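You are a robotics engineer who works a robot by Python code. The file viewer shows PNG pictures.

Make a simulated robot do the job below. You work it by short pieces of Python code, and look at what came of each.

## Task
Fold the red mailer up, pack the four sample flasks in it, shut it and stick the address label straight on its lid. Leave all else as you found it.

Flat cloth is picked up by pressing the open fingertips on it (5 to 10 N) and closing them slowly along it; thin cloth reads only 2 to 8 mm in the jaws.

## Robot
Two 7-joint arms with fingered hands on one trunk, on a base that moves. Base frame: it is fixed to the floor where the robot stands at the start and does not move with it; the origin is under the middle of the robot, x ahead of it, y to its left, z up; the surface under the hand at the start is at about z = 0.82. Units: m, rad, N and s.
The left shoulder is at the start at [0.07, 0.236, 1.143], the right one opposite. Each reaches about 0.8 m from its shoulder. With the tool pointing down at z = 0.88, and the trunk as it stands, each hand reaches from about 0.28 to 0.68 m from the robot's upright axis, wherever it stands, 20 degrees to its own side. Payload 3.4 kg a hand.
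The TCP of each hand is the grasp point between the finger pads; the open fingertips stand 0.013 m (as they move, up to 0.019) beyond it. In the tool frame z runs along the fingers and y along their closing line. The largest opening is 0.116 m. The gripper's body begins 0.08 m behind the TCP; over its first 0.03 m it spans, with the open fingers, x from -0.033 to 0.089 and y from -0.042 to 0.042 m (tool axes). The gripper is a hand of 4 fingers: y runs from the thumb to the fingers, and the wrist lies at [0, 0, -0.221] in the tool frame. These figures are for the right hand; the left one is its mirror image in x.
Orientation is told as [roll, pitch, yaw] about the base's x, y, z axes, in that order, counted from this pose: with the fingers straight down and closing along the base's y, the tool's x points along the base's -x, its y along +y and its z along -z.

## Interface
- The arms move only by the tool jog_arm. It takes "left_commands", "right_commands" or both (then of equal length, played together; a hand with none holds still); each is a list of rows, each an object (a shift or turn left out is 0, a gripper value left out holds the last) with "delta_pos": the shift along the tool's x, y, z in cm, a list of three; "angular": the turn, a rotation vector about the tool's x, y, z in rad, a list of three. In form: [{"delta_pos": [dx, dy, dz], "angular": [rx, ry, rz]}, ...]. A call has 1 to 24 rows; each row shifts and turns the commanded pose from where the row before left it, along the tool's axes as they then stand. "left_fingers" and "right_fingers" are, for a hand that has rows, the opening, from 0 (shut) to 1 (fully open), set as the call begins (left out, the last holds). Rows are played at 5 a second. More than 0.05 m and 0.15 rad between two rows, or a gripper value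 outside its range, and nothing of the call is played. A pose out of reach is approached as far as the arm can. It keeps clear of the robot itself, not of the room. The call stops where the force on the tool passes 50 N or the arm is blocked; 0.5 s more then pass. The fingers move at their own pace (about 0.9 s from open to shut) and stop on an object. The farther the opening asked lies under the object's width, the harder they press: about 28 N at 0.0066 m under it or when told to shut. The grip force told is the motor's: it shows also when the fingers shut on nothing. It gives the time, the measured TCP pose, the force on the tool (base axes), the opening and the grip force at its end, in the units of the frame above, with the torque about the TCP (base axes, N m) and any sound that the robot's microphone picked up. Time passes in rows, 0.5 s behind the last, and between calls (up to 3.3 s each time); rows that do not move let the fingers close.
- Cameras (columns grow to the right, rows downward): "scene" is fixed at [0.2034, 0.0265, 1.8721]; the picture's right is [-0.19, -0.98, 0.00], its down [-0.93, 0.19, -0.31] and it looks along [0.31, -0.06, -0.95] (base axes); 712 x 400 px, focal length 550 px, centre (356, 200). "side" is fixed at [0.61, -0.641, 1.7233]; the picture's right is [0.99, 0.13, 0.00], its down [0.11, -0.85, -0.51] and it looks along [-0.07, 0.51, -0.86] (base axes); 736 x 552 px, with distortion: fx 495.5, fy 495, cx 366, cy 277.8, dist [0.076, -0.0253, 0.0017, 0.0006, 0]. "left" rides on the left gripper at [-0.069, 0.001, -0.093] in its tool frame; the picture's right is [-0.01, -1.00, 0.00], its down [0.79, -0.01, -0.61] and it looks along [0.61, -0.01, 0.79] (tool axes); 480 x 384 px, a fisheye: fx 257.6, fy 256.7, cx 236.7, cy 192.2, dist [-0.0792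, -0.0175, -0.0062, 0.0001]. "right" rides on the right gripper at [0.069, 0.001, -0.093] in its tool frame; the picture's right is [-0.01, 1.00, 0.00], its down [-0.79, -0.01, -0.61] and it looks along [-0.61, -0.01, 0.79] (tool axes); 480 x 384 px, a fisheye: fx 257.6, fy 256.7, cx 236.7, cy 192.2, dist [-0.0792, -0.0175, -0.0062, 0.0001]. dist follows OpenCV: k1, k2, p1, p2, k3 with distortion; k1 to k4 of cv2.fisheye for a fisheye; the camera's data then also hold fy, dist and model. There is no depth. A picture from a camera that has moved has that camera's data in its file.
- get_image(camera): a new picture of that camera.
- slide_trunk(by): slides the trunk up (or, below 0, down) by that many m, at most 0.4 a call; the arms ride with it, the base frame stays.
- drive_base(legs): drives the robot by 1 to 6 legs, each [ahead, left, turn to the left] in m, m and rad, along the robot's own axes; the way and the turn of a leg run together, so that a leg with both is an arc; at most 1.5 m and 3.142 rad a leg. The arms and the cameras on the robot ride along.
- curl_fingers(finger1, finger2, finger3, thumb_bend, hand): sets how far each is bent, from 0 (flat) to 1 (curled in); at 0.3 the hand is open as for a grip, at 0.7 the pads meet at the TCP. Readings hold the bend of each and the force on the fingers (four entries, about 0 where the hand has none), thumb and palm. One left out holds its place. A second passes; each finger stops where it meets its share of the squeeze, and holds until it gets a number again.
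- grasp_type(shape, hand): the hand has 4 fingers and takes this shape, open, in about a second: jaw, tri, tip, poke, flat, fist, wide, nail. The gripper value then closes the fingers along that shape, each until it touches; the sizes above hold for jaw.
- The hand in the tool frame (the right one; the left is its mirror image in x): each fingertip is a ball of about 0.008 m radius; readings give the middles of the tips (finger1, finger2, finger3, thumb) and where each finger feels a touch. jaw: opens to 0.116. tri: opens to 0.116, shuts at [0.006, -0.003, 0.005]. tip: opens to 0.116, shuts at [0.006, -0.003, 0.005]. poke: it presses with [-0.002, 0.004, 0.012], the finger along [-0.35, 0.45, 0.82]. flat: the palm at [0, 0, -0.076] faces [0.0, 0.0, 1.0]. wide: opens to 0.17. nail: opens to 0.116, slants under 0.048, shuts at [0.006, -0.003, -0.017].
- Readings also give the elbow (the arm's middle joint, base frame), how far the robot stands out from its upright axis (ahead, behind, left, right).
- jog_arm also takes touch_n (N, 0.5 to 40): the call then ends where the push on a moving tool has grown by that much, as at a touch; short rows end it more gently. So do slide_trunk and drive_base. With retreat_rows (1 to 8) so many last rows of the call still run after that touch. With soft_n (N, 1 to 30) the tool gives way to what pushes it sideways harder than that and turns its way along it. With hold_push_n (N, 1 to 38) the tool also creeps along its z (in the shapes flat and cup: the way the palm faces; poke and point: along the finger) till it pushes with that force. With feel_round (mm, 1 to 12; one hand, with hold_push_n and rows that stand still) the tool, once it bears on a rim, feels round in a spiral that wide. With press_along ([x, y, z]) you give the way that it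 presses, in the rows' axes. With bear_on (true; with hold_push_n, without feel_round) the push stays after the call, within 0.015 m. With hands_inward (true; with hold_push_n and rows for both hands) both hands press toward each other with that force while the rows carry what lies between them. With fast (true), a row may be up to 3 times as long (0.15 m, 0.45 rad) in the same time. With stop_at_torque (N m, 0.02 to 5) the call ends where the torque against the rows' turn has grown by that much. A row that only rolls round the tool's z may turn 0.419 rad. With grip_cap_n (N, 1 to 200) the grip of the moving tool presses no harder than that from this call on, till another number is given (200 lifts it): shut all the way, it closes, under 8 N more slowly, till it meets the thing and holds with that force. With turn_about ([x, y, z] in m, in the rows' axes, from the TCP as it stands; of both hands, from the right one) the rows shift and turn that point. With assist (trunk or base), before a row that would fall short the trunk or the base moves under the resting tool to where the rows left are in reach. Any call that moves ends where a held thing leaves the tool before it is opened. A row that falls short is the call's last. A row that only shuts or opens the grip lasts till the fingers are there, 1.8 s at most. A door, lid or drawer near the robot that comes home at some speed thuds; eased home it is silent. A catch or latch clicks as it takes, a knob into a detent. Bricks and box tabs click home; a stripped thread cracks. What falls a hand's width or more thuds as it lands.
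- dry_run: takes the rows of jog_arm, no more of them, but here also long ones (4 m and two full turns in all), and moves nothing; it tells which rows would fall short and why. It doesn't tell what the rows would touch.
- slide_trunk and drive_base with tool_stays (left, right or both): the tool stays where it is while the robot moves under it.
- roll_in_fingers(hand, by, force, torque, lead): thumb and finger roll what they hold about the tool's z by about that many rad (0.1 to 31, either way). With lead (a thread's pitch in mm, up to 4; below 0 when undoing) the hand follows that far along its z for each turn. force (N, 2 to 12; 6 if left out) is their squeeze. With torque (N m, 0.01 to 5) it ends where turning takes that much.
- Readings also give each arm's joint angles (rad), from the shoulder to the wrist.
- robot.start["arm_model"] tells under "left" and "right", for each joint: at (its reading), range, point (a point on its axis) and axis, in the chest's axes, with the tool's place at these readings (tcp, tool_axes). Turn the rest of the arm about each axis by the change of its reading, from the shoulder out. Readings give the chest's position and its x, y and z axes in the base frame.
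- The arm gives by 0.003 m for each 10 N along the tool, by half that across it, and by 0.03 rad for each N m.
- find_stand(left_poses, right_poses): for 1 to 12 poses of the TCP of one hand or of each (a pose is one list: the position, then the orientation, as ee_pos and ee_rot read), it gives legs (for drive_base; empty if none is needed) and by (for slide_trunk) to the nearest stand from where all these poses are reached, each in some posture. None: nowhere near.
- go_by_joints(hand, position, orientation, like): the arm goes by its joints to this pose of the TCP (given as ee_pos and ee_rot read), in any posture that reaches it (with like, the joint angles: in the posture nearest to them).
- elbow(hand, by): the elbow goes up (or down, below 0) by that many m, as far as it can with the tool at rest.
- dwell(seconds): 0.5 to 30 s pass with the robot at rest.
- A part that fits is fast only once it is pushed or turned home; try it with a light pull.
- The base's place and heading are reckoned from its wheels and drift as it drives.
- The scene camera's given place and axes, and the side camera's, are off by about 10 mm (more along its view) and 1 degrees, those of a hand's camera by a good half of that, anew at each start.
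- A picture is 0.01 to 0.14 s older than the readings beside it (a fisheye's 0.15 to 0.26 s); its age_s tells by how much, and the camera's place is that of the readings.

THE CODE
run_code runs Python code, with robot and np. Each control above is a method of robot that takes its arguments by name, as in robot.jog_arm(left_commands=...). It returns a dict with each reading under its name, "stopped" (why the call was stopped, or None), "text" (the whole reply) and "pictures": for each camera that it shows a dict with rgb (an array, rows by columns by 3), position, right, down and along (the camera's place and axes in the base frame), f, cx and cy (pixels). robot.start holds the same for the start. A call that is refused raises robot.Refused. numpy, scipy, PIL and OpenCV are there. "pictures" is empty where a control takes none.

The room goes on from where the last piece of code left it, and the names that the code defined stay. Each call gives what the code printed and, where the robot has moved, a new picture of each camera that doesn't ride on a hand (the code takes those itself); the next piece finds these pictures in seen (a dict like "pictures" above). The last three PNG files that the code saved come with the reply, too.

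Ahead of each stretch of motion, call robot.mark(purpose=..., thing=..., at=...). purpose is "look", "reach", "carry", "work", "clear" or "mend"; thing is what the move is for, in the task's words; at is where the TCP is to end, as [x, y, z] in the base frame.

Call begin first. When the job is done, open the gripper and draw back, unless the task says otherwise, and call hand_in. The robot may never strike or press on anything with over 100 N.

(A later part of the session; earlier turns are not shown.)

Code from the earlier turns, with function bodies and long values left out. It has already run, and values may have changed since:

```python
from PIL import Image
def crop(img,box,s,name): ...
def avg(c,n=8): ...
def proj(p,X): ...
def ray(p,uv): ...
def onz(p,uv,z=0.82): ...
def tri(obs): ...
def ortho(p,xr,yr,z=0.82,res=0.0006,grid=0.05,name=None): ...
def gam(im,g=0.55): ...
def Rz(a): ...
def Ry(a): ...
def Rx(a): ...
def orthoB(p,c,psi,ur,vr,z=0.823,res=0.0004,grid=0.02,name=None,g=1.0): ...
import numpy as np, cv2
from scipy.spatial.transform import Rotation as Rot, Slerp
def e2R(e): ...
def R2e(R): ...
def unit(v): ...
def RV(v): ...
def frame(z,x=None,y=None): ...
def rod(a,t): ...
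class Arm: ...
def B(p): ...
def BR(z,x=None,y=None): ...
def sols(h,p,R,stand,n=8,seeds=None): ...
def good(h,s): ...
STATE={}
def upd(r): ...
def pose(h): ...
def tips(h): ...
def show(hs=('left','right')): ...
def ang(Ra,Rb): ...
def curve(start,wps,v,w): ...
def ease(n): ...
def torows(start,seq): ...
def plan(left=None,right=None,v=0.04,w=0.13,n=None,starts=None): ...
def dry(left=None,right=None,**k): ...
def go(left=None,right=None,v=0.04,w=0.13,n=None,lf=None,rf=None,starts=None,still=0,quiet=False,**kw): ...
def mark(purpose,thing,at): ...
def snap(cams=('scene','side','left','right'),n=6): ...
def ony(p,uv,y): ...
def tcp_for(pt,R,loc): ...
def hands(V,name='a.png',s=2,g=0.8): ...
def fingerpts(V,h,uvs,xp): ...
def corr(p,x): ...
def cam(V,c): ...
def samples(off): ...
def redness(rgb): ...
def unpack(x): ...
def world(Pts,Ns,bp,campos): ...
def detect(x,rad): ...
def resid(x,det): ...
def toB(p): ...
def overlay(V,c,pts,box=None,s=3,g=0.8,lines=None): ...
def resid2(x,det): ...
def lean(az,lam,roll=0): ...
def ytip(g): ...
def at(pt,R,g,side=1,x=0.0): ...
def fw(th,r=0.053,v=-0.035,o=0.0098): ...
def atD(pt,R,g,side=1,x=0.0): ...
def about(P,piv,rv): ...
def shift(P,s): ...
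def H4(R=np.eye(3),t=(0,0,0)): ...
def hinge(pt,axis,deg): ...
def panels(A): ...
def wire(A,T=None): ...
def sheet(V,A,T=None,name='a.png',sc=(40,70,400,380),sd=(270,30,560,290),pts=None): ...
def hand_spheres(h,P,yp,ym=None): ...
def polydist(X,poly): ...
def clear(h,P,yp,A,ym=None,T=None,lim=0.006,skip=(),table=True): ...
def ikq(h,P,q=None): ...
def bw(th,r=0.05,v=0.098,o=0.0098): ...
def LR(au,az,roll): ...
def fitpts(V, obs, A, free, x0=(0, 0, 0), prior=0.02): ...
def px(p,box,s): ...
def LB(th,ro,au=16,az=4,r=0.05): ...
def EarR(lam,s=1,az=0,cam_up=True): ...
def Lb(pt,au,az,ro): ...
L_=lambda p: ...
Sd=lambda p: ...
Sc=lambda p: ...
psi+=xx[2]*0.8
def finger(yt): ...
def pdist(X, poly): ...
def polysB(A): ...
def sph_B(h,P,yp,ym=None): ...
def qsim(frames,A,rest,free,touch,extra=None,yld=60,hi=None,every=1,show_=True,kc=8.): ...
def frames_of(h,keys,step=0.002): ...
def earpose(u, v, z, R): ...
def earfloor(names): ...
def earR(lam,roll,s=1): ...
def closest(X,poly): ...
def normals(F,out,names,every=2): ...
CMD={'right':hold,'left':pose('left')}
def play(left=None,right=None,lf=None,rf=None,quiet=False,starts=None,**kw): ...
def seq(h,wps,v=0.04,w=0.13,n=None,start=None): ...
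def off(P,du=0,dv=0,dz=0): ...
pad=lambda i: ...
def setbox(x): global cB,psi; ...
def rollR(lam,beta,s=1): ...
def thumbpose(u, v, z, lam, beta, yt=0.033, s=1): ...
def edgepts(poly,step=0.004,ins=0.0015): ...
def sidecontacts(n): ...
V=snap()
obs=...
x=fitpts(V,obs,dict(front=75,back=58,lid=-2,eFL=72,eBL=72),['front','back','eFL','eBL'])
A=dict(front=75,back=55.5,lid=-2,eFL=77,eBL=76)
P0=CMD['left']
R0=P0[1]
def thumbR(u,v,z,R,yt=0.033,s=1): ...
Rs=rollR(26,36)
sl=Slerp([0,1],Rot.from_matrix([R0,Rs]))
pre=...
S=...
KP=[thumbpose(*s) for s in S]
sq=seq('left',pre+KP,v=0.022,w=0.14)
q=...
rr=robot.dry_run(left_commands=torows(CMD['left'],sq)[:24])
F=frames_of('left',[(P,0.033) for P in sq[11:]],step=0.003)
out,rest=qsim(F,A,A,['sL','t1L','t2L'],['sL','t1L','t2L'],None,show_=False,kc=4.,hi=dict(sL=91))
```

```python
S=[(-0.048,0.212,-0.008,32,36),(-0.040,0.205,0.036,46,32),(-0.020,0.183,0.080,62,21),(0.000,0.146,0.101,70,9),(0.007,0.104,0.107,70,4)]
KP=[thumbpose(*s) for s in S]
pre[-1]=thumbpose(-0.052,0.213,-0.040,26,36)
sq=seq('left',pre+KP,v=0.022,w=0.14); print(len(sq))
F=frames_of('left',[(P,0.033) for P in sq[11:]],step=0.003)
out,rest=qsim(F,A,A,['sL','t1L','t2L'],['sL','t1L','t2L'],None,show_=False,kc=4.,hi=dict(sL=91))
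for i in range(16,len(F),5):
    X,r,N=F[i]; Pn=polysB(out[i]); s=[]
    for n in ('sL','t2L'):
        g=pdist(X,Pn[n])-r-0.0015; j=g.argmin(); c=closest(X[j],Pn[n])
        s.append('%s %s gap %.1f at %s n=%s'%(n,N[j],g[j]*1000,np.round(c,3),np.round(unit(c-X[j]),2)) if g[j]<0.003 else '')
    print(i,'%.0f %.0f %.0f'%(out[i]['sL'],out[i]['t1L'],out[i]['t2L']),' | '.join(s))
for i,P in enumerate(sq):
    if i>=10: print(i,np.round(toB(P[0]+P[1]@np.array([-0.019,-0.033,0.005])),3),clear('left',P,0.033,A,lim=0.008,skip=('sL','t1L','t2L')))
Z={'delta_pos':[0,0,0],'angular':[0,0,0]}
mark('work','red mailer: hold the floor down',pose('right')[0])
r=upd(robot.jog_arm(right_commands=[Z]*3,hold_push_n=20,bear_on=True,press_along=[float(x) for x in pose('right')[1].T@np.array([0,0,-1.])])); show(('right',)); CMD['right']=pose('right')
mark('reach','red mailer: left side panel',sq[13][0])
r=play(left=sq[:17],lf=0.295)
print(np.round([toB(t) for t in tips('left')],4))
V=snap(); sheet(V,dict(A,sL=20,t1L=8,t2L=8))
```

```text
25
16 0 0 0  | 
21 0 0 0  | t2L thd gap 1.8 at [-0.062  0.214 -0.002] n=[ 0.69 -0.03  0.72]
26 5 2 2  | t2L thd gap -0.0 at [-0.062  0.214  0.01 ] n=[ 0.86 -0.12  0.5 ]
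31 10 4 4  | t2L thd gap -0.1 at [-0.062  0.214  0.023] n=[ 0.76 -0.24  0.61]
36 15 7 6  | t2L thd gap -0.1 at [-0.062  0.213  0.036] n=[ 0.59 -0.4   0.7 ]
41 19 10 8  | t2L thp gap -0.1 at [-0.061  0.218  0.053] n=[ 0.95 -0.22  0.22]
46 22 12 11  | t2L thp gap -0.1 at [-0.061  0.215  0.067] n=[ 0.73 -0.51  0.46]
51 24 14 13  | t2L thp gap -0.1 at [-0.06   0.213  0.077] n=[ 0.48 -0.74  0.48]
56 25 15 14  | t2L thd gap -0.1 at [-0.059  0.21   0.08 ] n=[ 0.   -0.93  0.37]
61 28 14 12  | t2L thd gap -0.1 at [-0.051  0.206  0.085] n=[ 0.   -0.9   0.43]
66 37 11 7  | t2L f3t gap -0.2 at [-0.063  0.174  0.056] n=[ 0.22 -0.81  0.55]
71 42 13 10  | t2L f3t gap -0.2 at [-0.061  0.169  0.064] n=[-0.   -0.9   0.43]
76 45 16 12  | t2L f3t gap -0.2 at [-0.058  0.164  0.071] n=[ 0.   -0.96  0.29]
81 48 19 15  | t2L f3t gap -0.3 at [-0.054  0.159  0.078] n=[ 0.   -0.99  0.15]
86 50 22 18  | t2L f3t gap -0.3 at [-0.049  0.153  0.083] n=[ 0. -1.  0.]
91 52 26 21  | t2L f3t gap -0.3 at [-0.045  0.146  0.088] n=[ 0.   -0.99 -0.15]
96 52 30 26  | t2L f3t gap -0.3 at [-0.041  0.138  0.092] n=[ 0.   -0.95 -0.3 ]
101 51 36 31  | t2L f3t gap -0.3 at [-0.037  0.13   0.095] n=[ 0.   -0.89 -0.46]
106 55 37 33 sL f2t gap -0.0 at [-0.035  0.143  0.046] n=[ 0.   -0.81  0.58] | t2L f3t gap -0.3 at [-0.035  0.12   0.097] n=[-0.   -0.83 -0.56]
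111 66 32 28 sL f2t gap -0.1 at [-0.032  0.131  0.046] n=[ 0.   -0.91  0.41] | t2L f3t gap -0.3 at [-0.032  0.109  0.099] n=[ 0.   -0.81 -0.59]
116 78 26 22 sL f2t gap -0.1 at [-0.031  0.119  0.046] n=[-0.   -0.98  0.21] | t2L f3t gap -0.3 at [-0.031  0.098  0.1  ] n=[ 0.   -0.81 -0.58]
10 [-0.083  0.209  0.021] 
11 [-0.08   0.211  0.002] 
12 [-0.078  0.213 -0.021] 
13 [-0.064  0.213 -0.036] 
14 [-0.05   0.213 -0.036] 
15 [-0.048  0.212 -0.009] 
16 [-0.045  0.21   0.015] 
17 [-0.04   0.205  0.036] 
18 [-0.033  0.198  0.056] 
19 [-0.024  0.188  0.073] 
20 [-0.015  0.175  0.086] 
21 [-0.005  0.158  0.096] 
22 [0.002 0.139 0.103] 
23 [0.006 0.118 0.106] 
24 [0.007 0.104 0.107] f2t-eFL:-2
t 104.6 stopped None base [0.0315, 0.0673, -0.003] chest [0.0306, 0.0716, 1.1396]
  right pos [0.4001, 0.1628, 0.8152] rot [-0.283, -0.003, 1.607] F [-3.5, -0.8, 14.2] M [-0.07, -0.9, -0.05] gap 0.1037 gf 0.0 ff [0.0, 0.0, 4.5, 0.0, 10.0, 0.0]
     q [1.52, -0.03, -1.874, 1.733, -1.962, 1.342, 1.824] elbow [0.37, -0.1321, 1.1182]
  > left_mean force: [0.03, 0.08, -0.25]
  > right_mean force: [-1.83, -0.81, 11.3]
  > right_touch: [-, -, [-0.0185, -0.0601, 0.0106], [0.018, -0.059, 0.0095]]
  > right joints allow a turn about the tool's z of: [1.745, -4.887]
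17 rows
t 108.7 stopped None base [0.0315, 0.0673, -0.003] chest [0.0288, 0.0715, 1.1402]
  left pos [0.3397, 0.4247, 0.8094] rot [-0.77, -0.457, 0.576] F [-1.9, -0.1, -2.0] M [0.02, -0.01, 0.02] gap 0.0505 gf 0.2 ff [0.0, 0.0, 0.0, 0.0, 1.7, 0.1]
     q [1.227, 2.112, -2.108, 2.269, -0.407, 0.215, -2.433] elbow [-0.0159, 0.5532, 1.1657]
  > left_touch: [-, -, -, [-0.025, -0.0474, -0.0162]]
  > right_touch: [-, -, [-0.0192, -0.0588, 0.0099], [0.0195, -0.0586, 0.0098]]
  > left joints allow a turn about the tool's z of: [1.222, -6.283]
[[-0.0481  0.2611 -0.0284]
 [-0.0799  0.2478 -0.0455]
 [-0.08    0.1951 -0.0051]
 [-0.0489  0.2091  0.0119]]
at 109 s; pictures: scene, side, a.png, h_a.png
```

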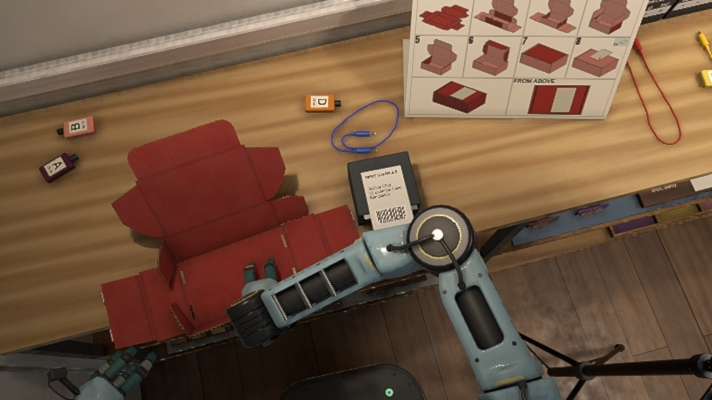

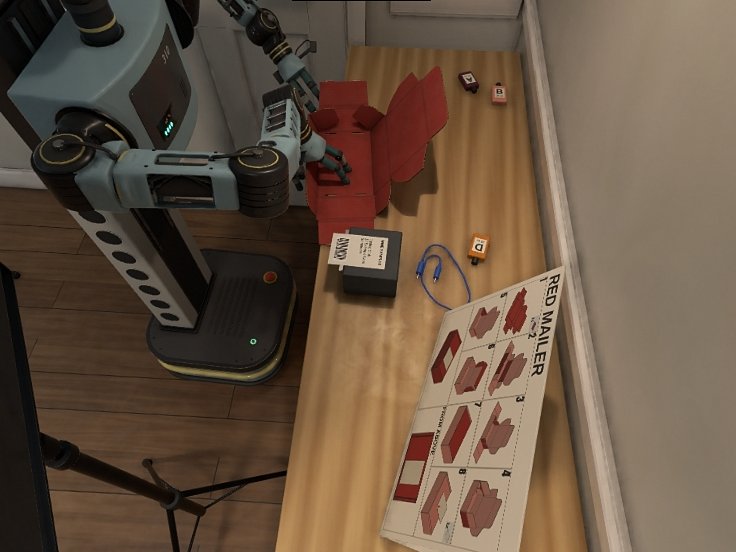

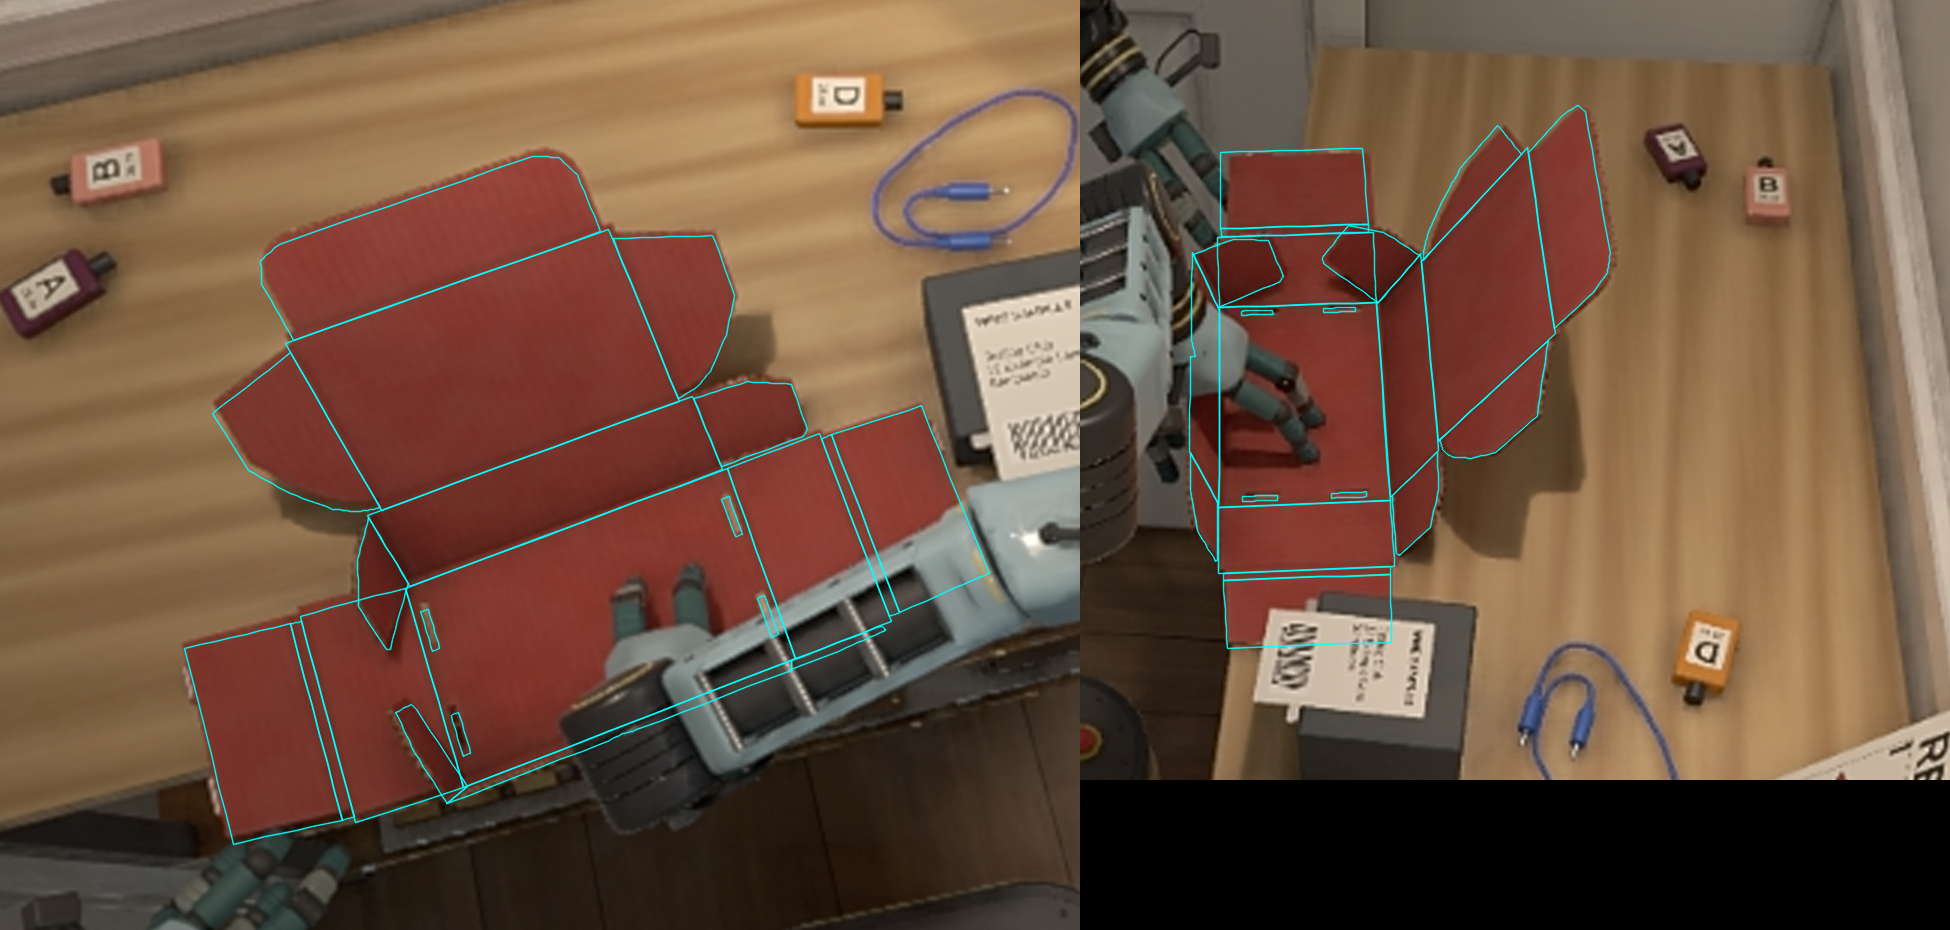

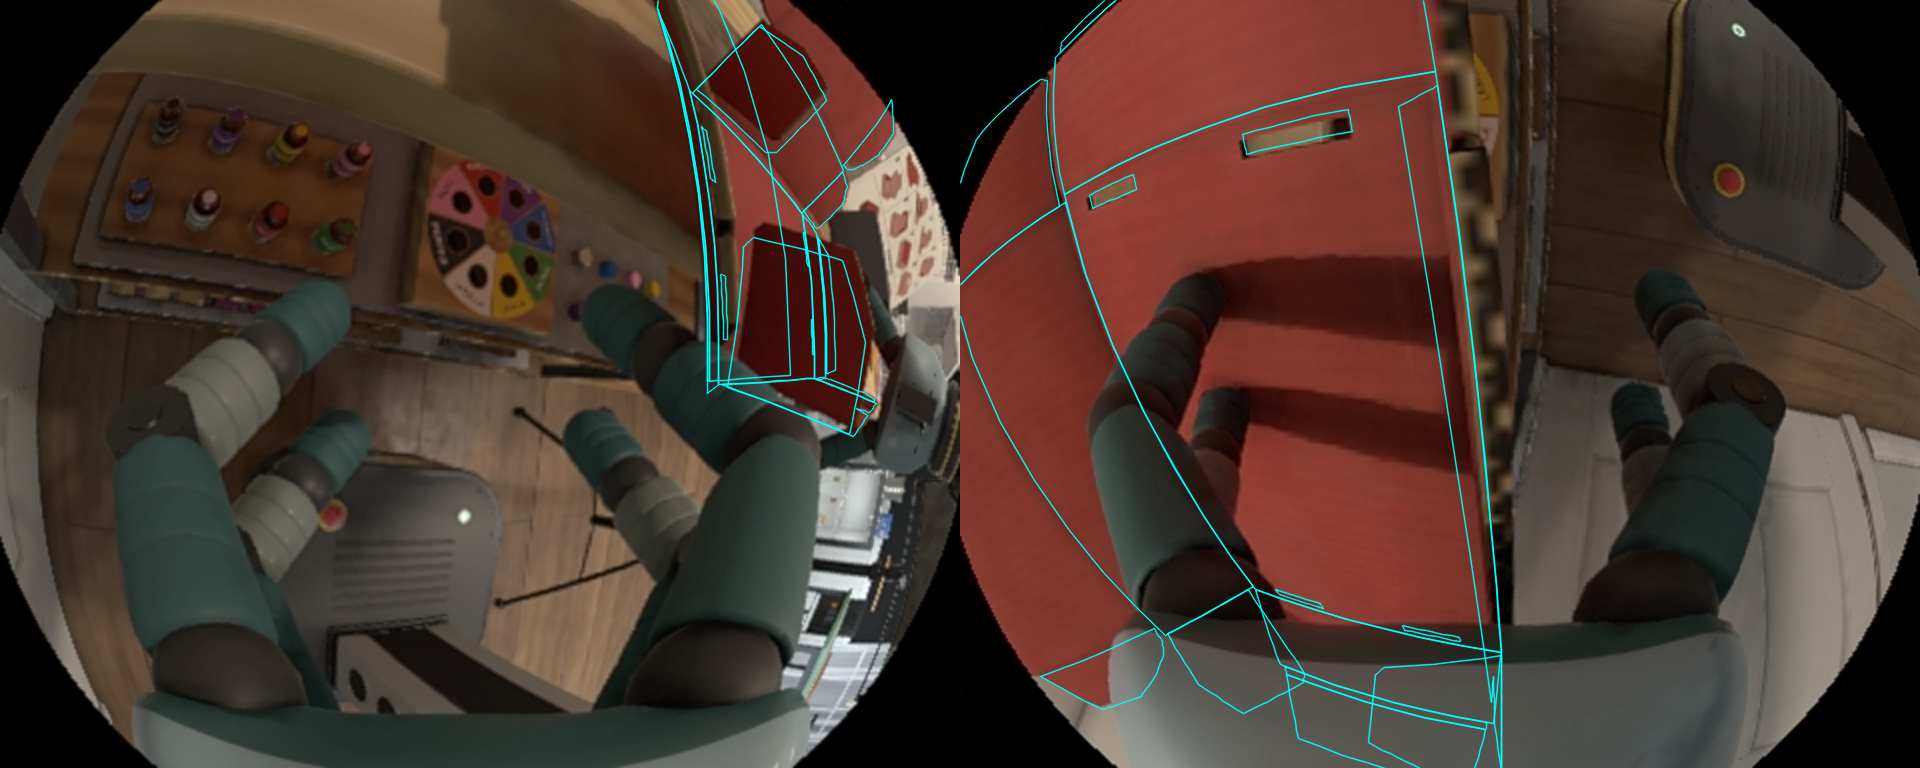

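```python
bs=(40,70,400,380); sd=(270,30,560,290)
def pside(p): return px((p[0]-1080,p[1]),sd,3)
obs=[('right','floor',(35,-101.5),(76,96.5)),('right','floor',(-35,-101.5),(169,67)),
('scene','t2R',(60.5,-243),px((921,403),bs,3)),('scene','t2L',(-60.5,243),px((231,835),bs,3)),('scene','t2L',(60.5,243),px((184,641),bs,3)),('scene','sL',(67,173.5),px((298,607),bs,3)),
('side','t2L',(60.5,243),pside((1365,152))),('side','t2L',(-60.5,243),pside((1227,155))),
('scene','dustL',(234,152.5),px((214,403),bs,3)),('scene','dustR',(234,-152.5),px((712,232),bs,3))]
x=fitpts(V,obs,dict(A,sL=22,t1L=3,t2L=3),['back','sL','t2L'])
print(STATE['right_wrist_force'],STATE['right_finger forces'])
```

```text
pose [-0.      0.0007 -0.0174] {'back': np.float64(53.5), 'sL': np.float64(16.0), 't2L': np.float64(20.1)} res [-1.4 -0.7 -0.9  0.9  0.7  2.5 -0.4  0.9  0.5  0.2  0.4  1.8  0.3 -0.6
 -0.8 -0.8  0.4 -0.4  1.1  0.2]
[-0.6, 0.3, 21.2] [0.1, 0.0, 5.7, 0.0, 15.4, 0.0]
at 109 s; pictures: none, as the robot has not moved
```

```python
setbox(x)
A.update(back=54)
P0=CMD['left']; print(np.round(toB(P0[0]+P0[1]@np.array([-0.019,-0.033,0.005])),4))
S=[(-0.051,0.199,0.042,52,34),(-0.050,0.183,0.068,64,30),(-0.048,0.167,0.085,70,13),(-0.022,0.153,0.096,71,4),(0.007,0.137,0.103,71,2),(0.007,0.108,0.107,70,2)]
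KP=[thumbpose(*s) for s in S]
sq=seq('left',KP,v=0.018,w=0.12); print(len(sq))
F=frames_of('left',[(P,0.033) for P in [P0]+sq],step=0.003)
out,rest=qsim(F,dict(A,sL=17,t1L=10,t2L=10),A,['sL','t1L','t2L'],['sL','t1L','t2L'],None,show_=False,kc=4.,hi=dict(sL=91))
for i in range(0,len(F),4):
    X,r,N=F[i]; Pn=polysB(out[i]); s=[]
    for n in ('sL','t2L'):
        g=pdist(X,Pn[n])-r-0.0015; j=g.argmin(); c=closest(X[j],Pn[n])
        s.append('%s %s#%d gap %.1f at %s n=%s'%(n,N[j],j%15,g[j]*1000,np.round(c,3),np.round(unit(c-X[j]),2)) if g[j]<0.003 else '')
    print(i,'%.0f %.0f %.0f'%(out[i]['sL'],out[i]['t1L'],out[i]['t2L']),' | '.join(s))
q=None
for i,P in enumerate(sq):
    q,e,el,wr=ikq('left',P,q)
    print(i,np.round(toB(P[0]+P[1]@np.array([-0.019,-0.033,0.005])),3),np.round(q,2),np.round(el,2),np.round(wr,2),clear('left',P,0.033,A,lim=0.008,skip=('sL','t1L','t2L')))
```

```text
box [0.4445 0.2098 0.823 ] 0.1556
[-0.0481  0.2081  0.0146]
13
0 20 10 9  | t2L thd#9 gap -0.1 at [-0.061  0.212  0.052] n=[ 0.71 -0.46  0.53]
4 22 11 9  | t2L thd#10 gap -0.1 at [-0.061  0.208  0.056] n=[ 0.44 -0.61  0.66]
8 23 12 10  | t2L thd#10 gap -0.1 at [-0.061  0.207  0.062] n=[ 0.53 -0.62  0.57]
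12 26 13 11  | t2L thd#11 gap -0.1 at [-0.061  0.202  0.065] n=[ 0.23 -0.74  0.63]
16 27 14 12  | t2L thd#11 gap -0.1 at [-0.061  0.199  0.071] n=[ 0.26 -0.78  0.56]
20 31 14 12  | t2L thd#13 gap -0.1 at [-0.057  0.19   0.068] n=[ 0.   -0.84  0.55]
24 35 14 11  | t2L tht#14 gap -0.2 at [-0.051  0.18   0.064] n=[ 0.   -0.86  0.5 ]
28 38 15 12  | t2L tht#14 gap -0.2 at [-0.05   0.175  0.07 ] n=[ 0.   -0.91  0.41]
32 41 17 14  | t2L tht#14 gap -0.2 at [-0.05   0.171  0.074] n=[ 0.   -0.95  0.32]
36 43 19 15  | t2L tht#14 gap -0.2 at [-0.049  0.166  0.078] n=[ 0.   -0.98  0.22]
40 45 20 17  | t2L tht#14 gap -0.2 at [-0.049  0.162  0.082] n=[ 0.   -0.99  0.13]
44 47 22 19  | t2L tht#14 gap -0.2 at [-0.047  0.157  0.086] n=[ 0.   -1.    0.04]
48 48 24 20  | t2L tht#14 gap -0.3 at [-0.041  0.153  0.089] n=[ 0.   -1.   -0.04]
52 48 26 22  | t2L tht#14 gap -0.3 at [-0.034  0.15   0.091] n=[ 0.   -0.99 -0.11]
56 51 28 24  | t2L f3t#14 gap -0.3 at [-0.062  0.143  0.091] n=[ 0.31 -0.92 -0.22]
60 51 30 26  | t2L f3t#14 gap -0.3 at [-0.056  0.14   0.093] n=[ 0.   -0.96 -0.28]
64 50 32 28  | t2L f3t#14 gap -0.3 at [-0.046  0.136  0.095] n=[ 0.   -0.94 -0.34]
68 50 35 31  | t2L f3t#14 gap -0.3 at [-0.037  0.131  0.097] n=[ 0.   -0.9  -0.43]
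72 52 36 32 sL f2t#14 gap -0.0 at [-0.031  0.146  0.047] n=[ 0.   -0.79  0.61] | t2L f3t#14 gap -0.3 at [-0.031  0.124  0.099] n=[ 0.   -0.86 -0.5 ]
76 61 33 29 sL f2t#14 gap -0.1 at [-0.03   0.136  0.047] n=[-0.   -0.88  0.48] | t2L f3t#14 gap -0.3 at [-0.03   0.114  0.1  ] n=[-0.   -0.83 -0.56]
80 71 29 25 sL f2t#14 gap -0.1 at [-0.03   0.125  0.047] n=[ 0.   -0.95  0.32] | t2L f3t#14 gap -0.3 at [-0.03   0.104  0.101] n=[-0.   -0.82 -0.58]
0 [-0.049  0.206  0.023] [ 1.27  2.11 -2.12  2.24 -0.37  0.29 -2.42] [-0.02  0.55  1.16] [0.2  0.52 0.95] 
1 [-0.05   0.201  0.036] [ 1.35  2.13 -2.17  2.21 -0.31  0.41 -2.43] [-0.03  0.55  1.15] [0.2  0.53 0.95] 
2 [-0.051  0.194  0.05 ] [ 1.4   2.13 -2.2   2.18 -0.26  0.51 -2.42] [-0.03  0.55  1.14] [0.2  0.54 0.95] 
3 [-0.05   0.185  0.064] [ 1.43  2.11 -2.21  2.16 -0.2   0.61 -2.4 ] [-0.03  0.55  1.14] [0.21 0.54 0.95] 
4 [-0.05   0.178  0.073] [ 1.41  2.06 -2.17  2.11 -0.19  0.71 -2.34] [-0.01  0.56  1.14] [0.22 0.55 0.95] 
5 [-0.049  0.173  0.079] [ 1.39  1.99 -2.12  2.05 -0.21  0.82 -2.27] [0.01 0.57 1.14] [0.24 0.56 0.95] 
6 [-0.048  0.168  0.084] [ 1.38  1.91 -2.08  1.98 -0.22  0.93 -2.22] [0.03 0.57 1.14] [0.27 0.57 0.95] 
7 [-0.038  0.161  0.091] [ 1.38  1.83 -2.03  1.92 -0.23  1.01 -2.15] [0.05 0.58 1.14] [0.3  0.57 0.96] 
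8 [-0.021  0.153  0.096] [ 1.4   1.72 -2.    1.83 -0.24  1.08 -2.09] [0.08 0.58 1.13] [0.33 0.57 0.96] 
9 [-0.003  0.145  0.1  ] [ 1.41  1.66 -1.98  1.79 -0.23  1.09 -2.05] [0.1  0.58 1.13] [0.35 0.57 0.97] 
10 [0.007 0.136 0.103] [ 1.42  1.61 -1.97  1.76 -0.23  1.09 -2.03] [0.11 0.58 1.13] [0.37 0.56 0.97] 
11 [0.008 0.121 0.106] [ 1.43  1.6  -1.96  1.81 -0.25  1.04 -1.99] [0.11 0.58 1.13] [0.37 0.55 0.97] 
12 [0.007 0.108 0.107] [ 1.43  1.6  -1.96  1.85 -0.26  1.   -1.97] [0.11 0.58 1.13] [0.37 0.53 0.98] f2t-eFL:3
at 109 s; pictures: none, as the robot has not moved
```

```python
mark('work','red mailer: raise the left side wall',sq[-1][0])
r=play(left=sq)
print(np.round([toB(t) for t in tips('left')],4)); print(STATE['right_wrist_force'])
V=snap(); sheet(V,dict(A,sL=78,t1L=27,t2L=24,eFL=84,eBL=80))
```

```text
13 rows
t 111.9 stopped None base [0.0315, 0.0674, -0.003] chest [0.0315, 0.0721, 1.1404]
  left pos [0.4104, 0.3296, 0.9019] rot [-1.226, -0.022, 0.187] F [-4.3, 1.7, -2.0] M [-0.01, -0.14, -0.1] gap 0.0492 gf 0.0 ff [0.1, 0.1, 4.9, 0.0, 0.3, 0.0]
     q [1.407, 1.628, -1.937, 1.878, -0.267, 0.988, -1.984] elbow [0.1096, 0.5799, 1.1278]
  > left_touch: [-, -, [0.0131, -0.0313, 0.0109], [-0.0139, -0.0364, 0.0138]]
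  > right_touch: [-, -, [-0.0187, -0.0604, 0.0086], [0.0176, -0.0604, 0.0089]]
  > left joints allow a turn about the tool's z of: [1.047, -4.887]
[[ 0.0046  0.1318  0.0467]
 [-0.0339  0.1307  0.0456]
 [-0.0344  0.1089  0.1053]
 [ 0.0038  0.1085  0.1081]]
[4.8, 1.0, 19.9]
at 112 s; pictures: scene, side, a.png, h_a.png
```

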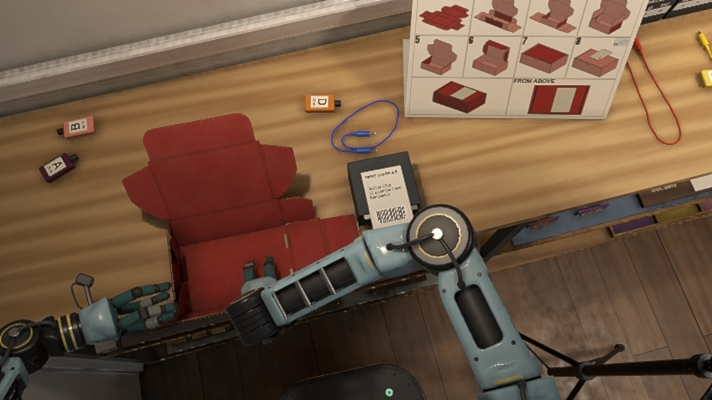

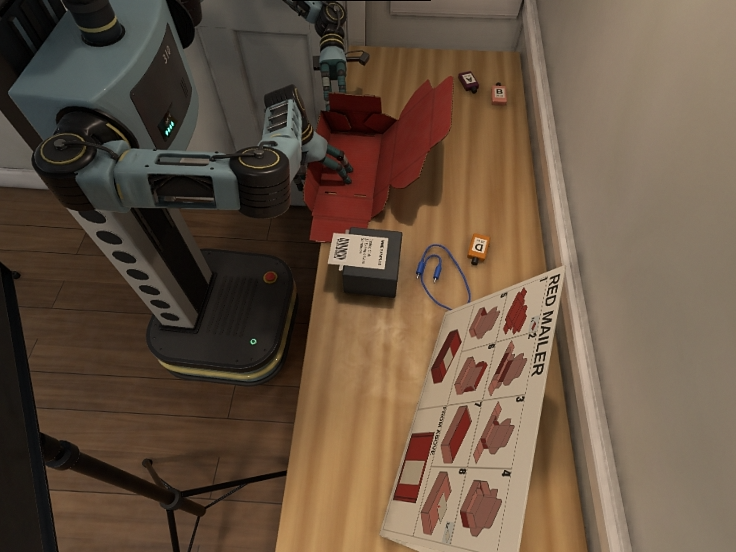

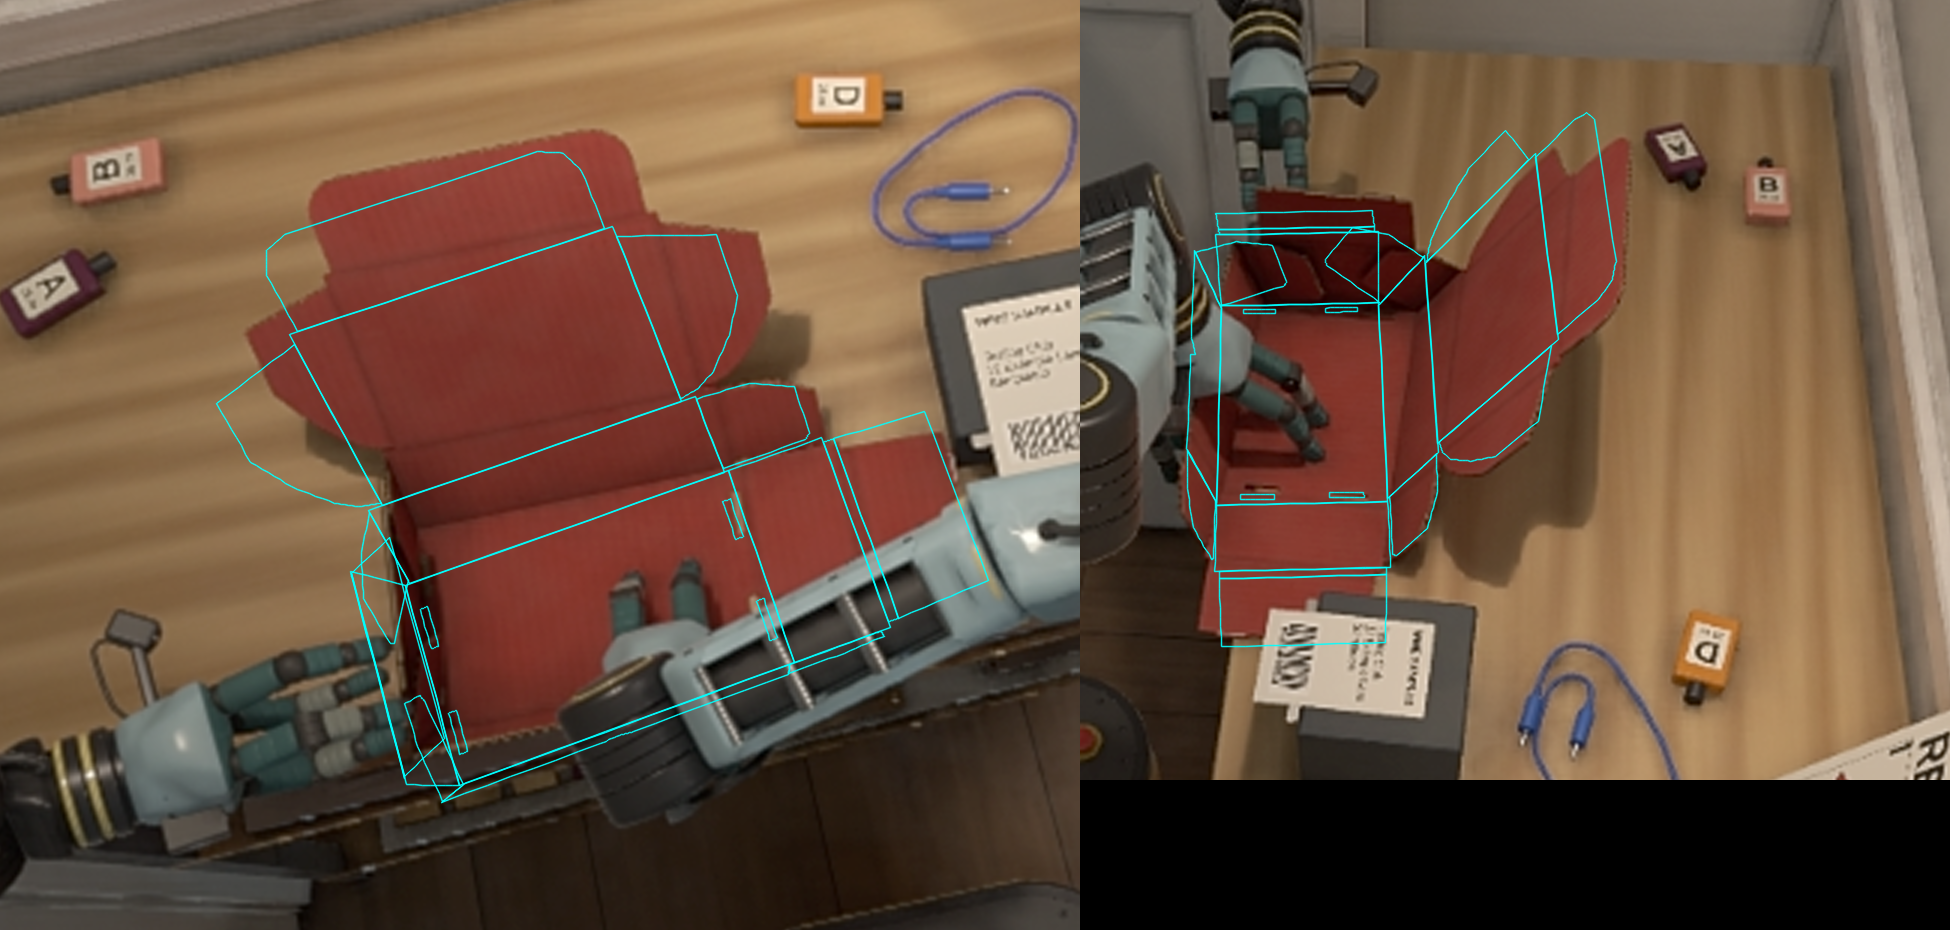

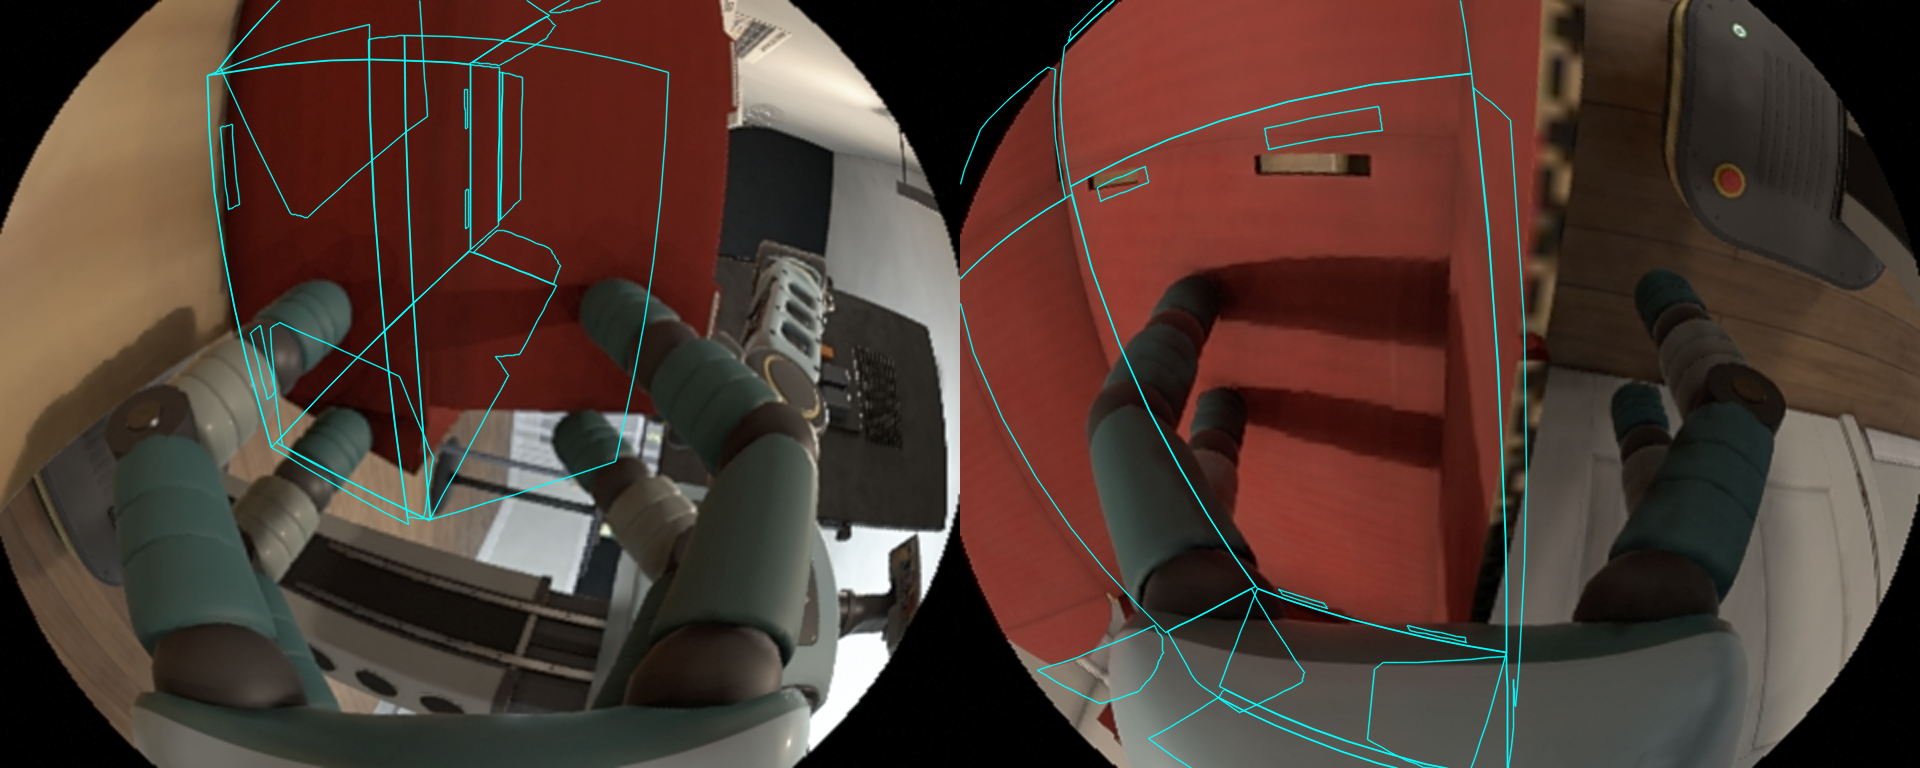

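```python
obs=[('right','floor',(35,-101.5),(76.5,90.5)),('right','floor',(-35,-101.5),(176.5,82.5)),
('scene','t2R',(60.5,-243),px((941,433),bs,3)),('scene','floor',(67,106),px((415,528),bs,3)),
('side','t2L',(60.5,243),pside((1412,201))),('side','t2L',(-60.5,243),pside((1258,190))),('side','t2R',(-60.5,-243),pside((1200,629))),
('scene','dustL',(234,152.5),px((246,330),bs,3)),('scene','dustR',(234,-152.5),px((757,232),bs,3)),
('left','sL',(-67,109),(142.5,198)),('left','sL',(-67,173.5),(216,207))]
x=fitpts(V,obs,dict(A,sL=82,t1L=12,t2L=12),['back','sL','t2L'],x0=np.array([0.01,0,-0.18]))
A2=dict(A,back=x[3],sL=x[4],t1L=12,t2L=x[5],eFL=88,eBL=88)
T=H4(Rz(psi+x[2]),B((x[0],x[1],0))); sheet(V,A2,T)
Image.fromarray(np.hstack([overlay(V,'side',None,(300,70,420,170),8),overlay(V,'scene',None,(320,140,440,240),8)])).save('c.png')
```

```text
pose [ 0.0131 -0.0004 -0.1194] {'back': np.float64(50.4), 'sL': np.float64(105.6), 't2L': np.float64(-25.6)} res [ -0.4  -3.4  -0.2  -8.2  -0.3  -1.2  -0.9   4.4  -3.5  -0.8  -4.4  -0.4
  -0.    2.6  -0.9   2.1  -2.9  -2.4 -22.2   1.   -0.9  -0.4]
at 112 s; pictures: a.png, h_a.png, c.png
```

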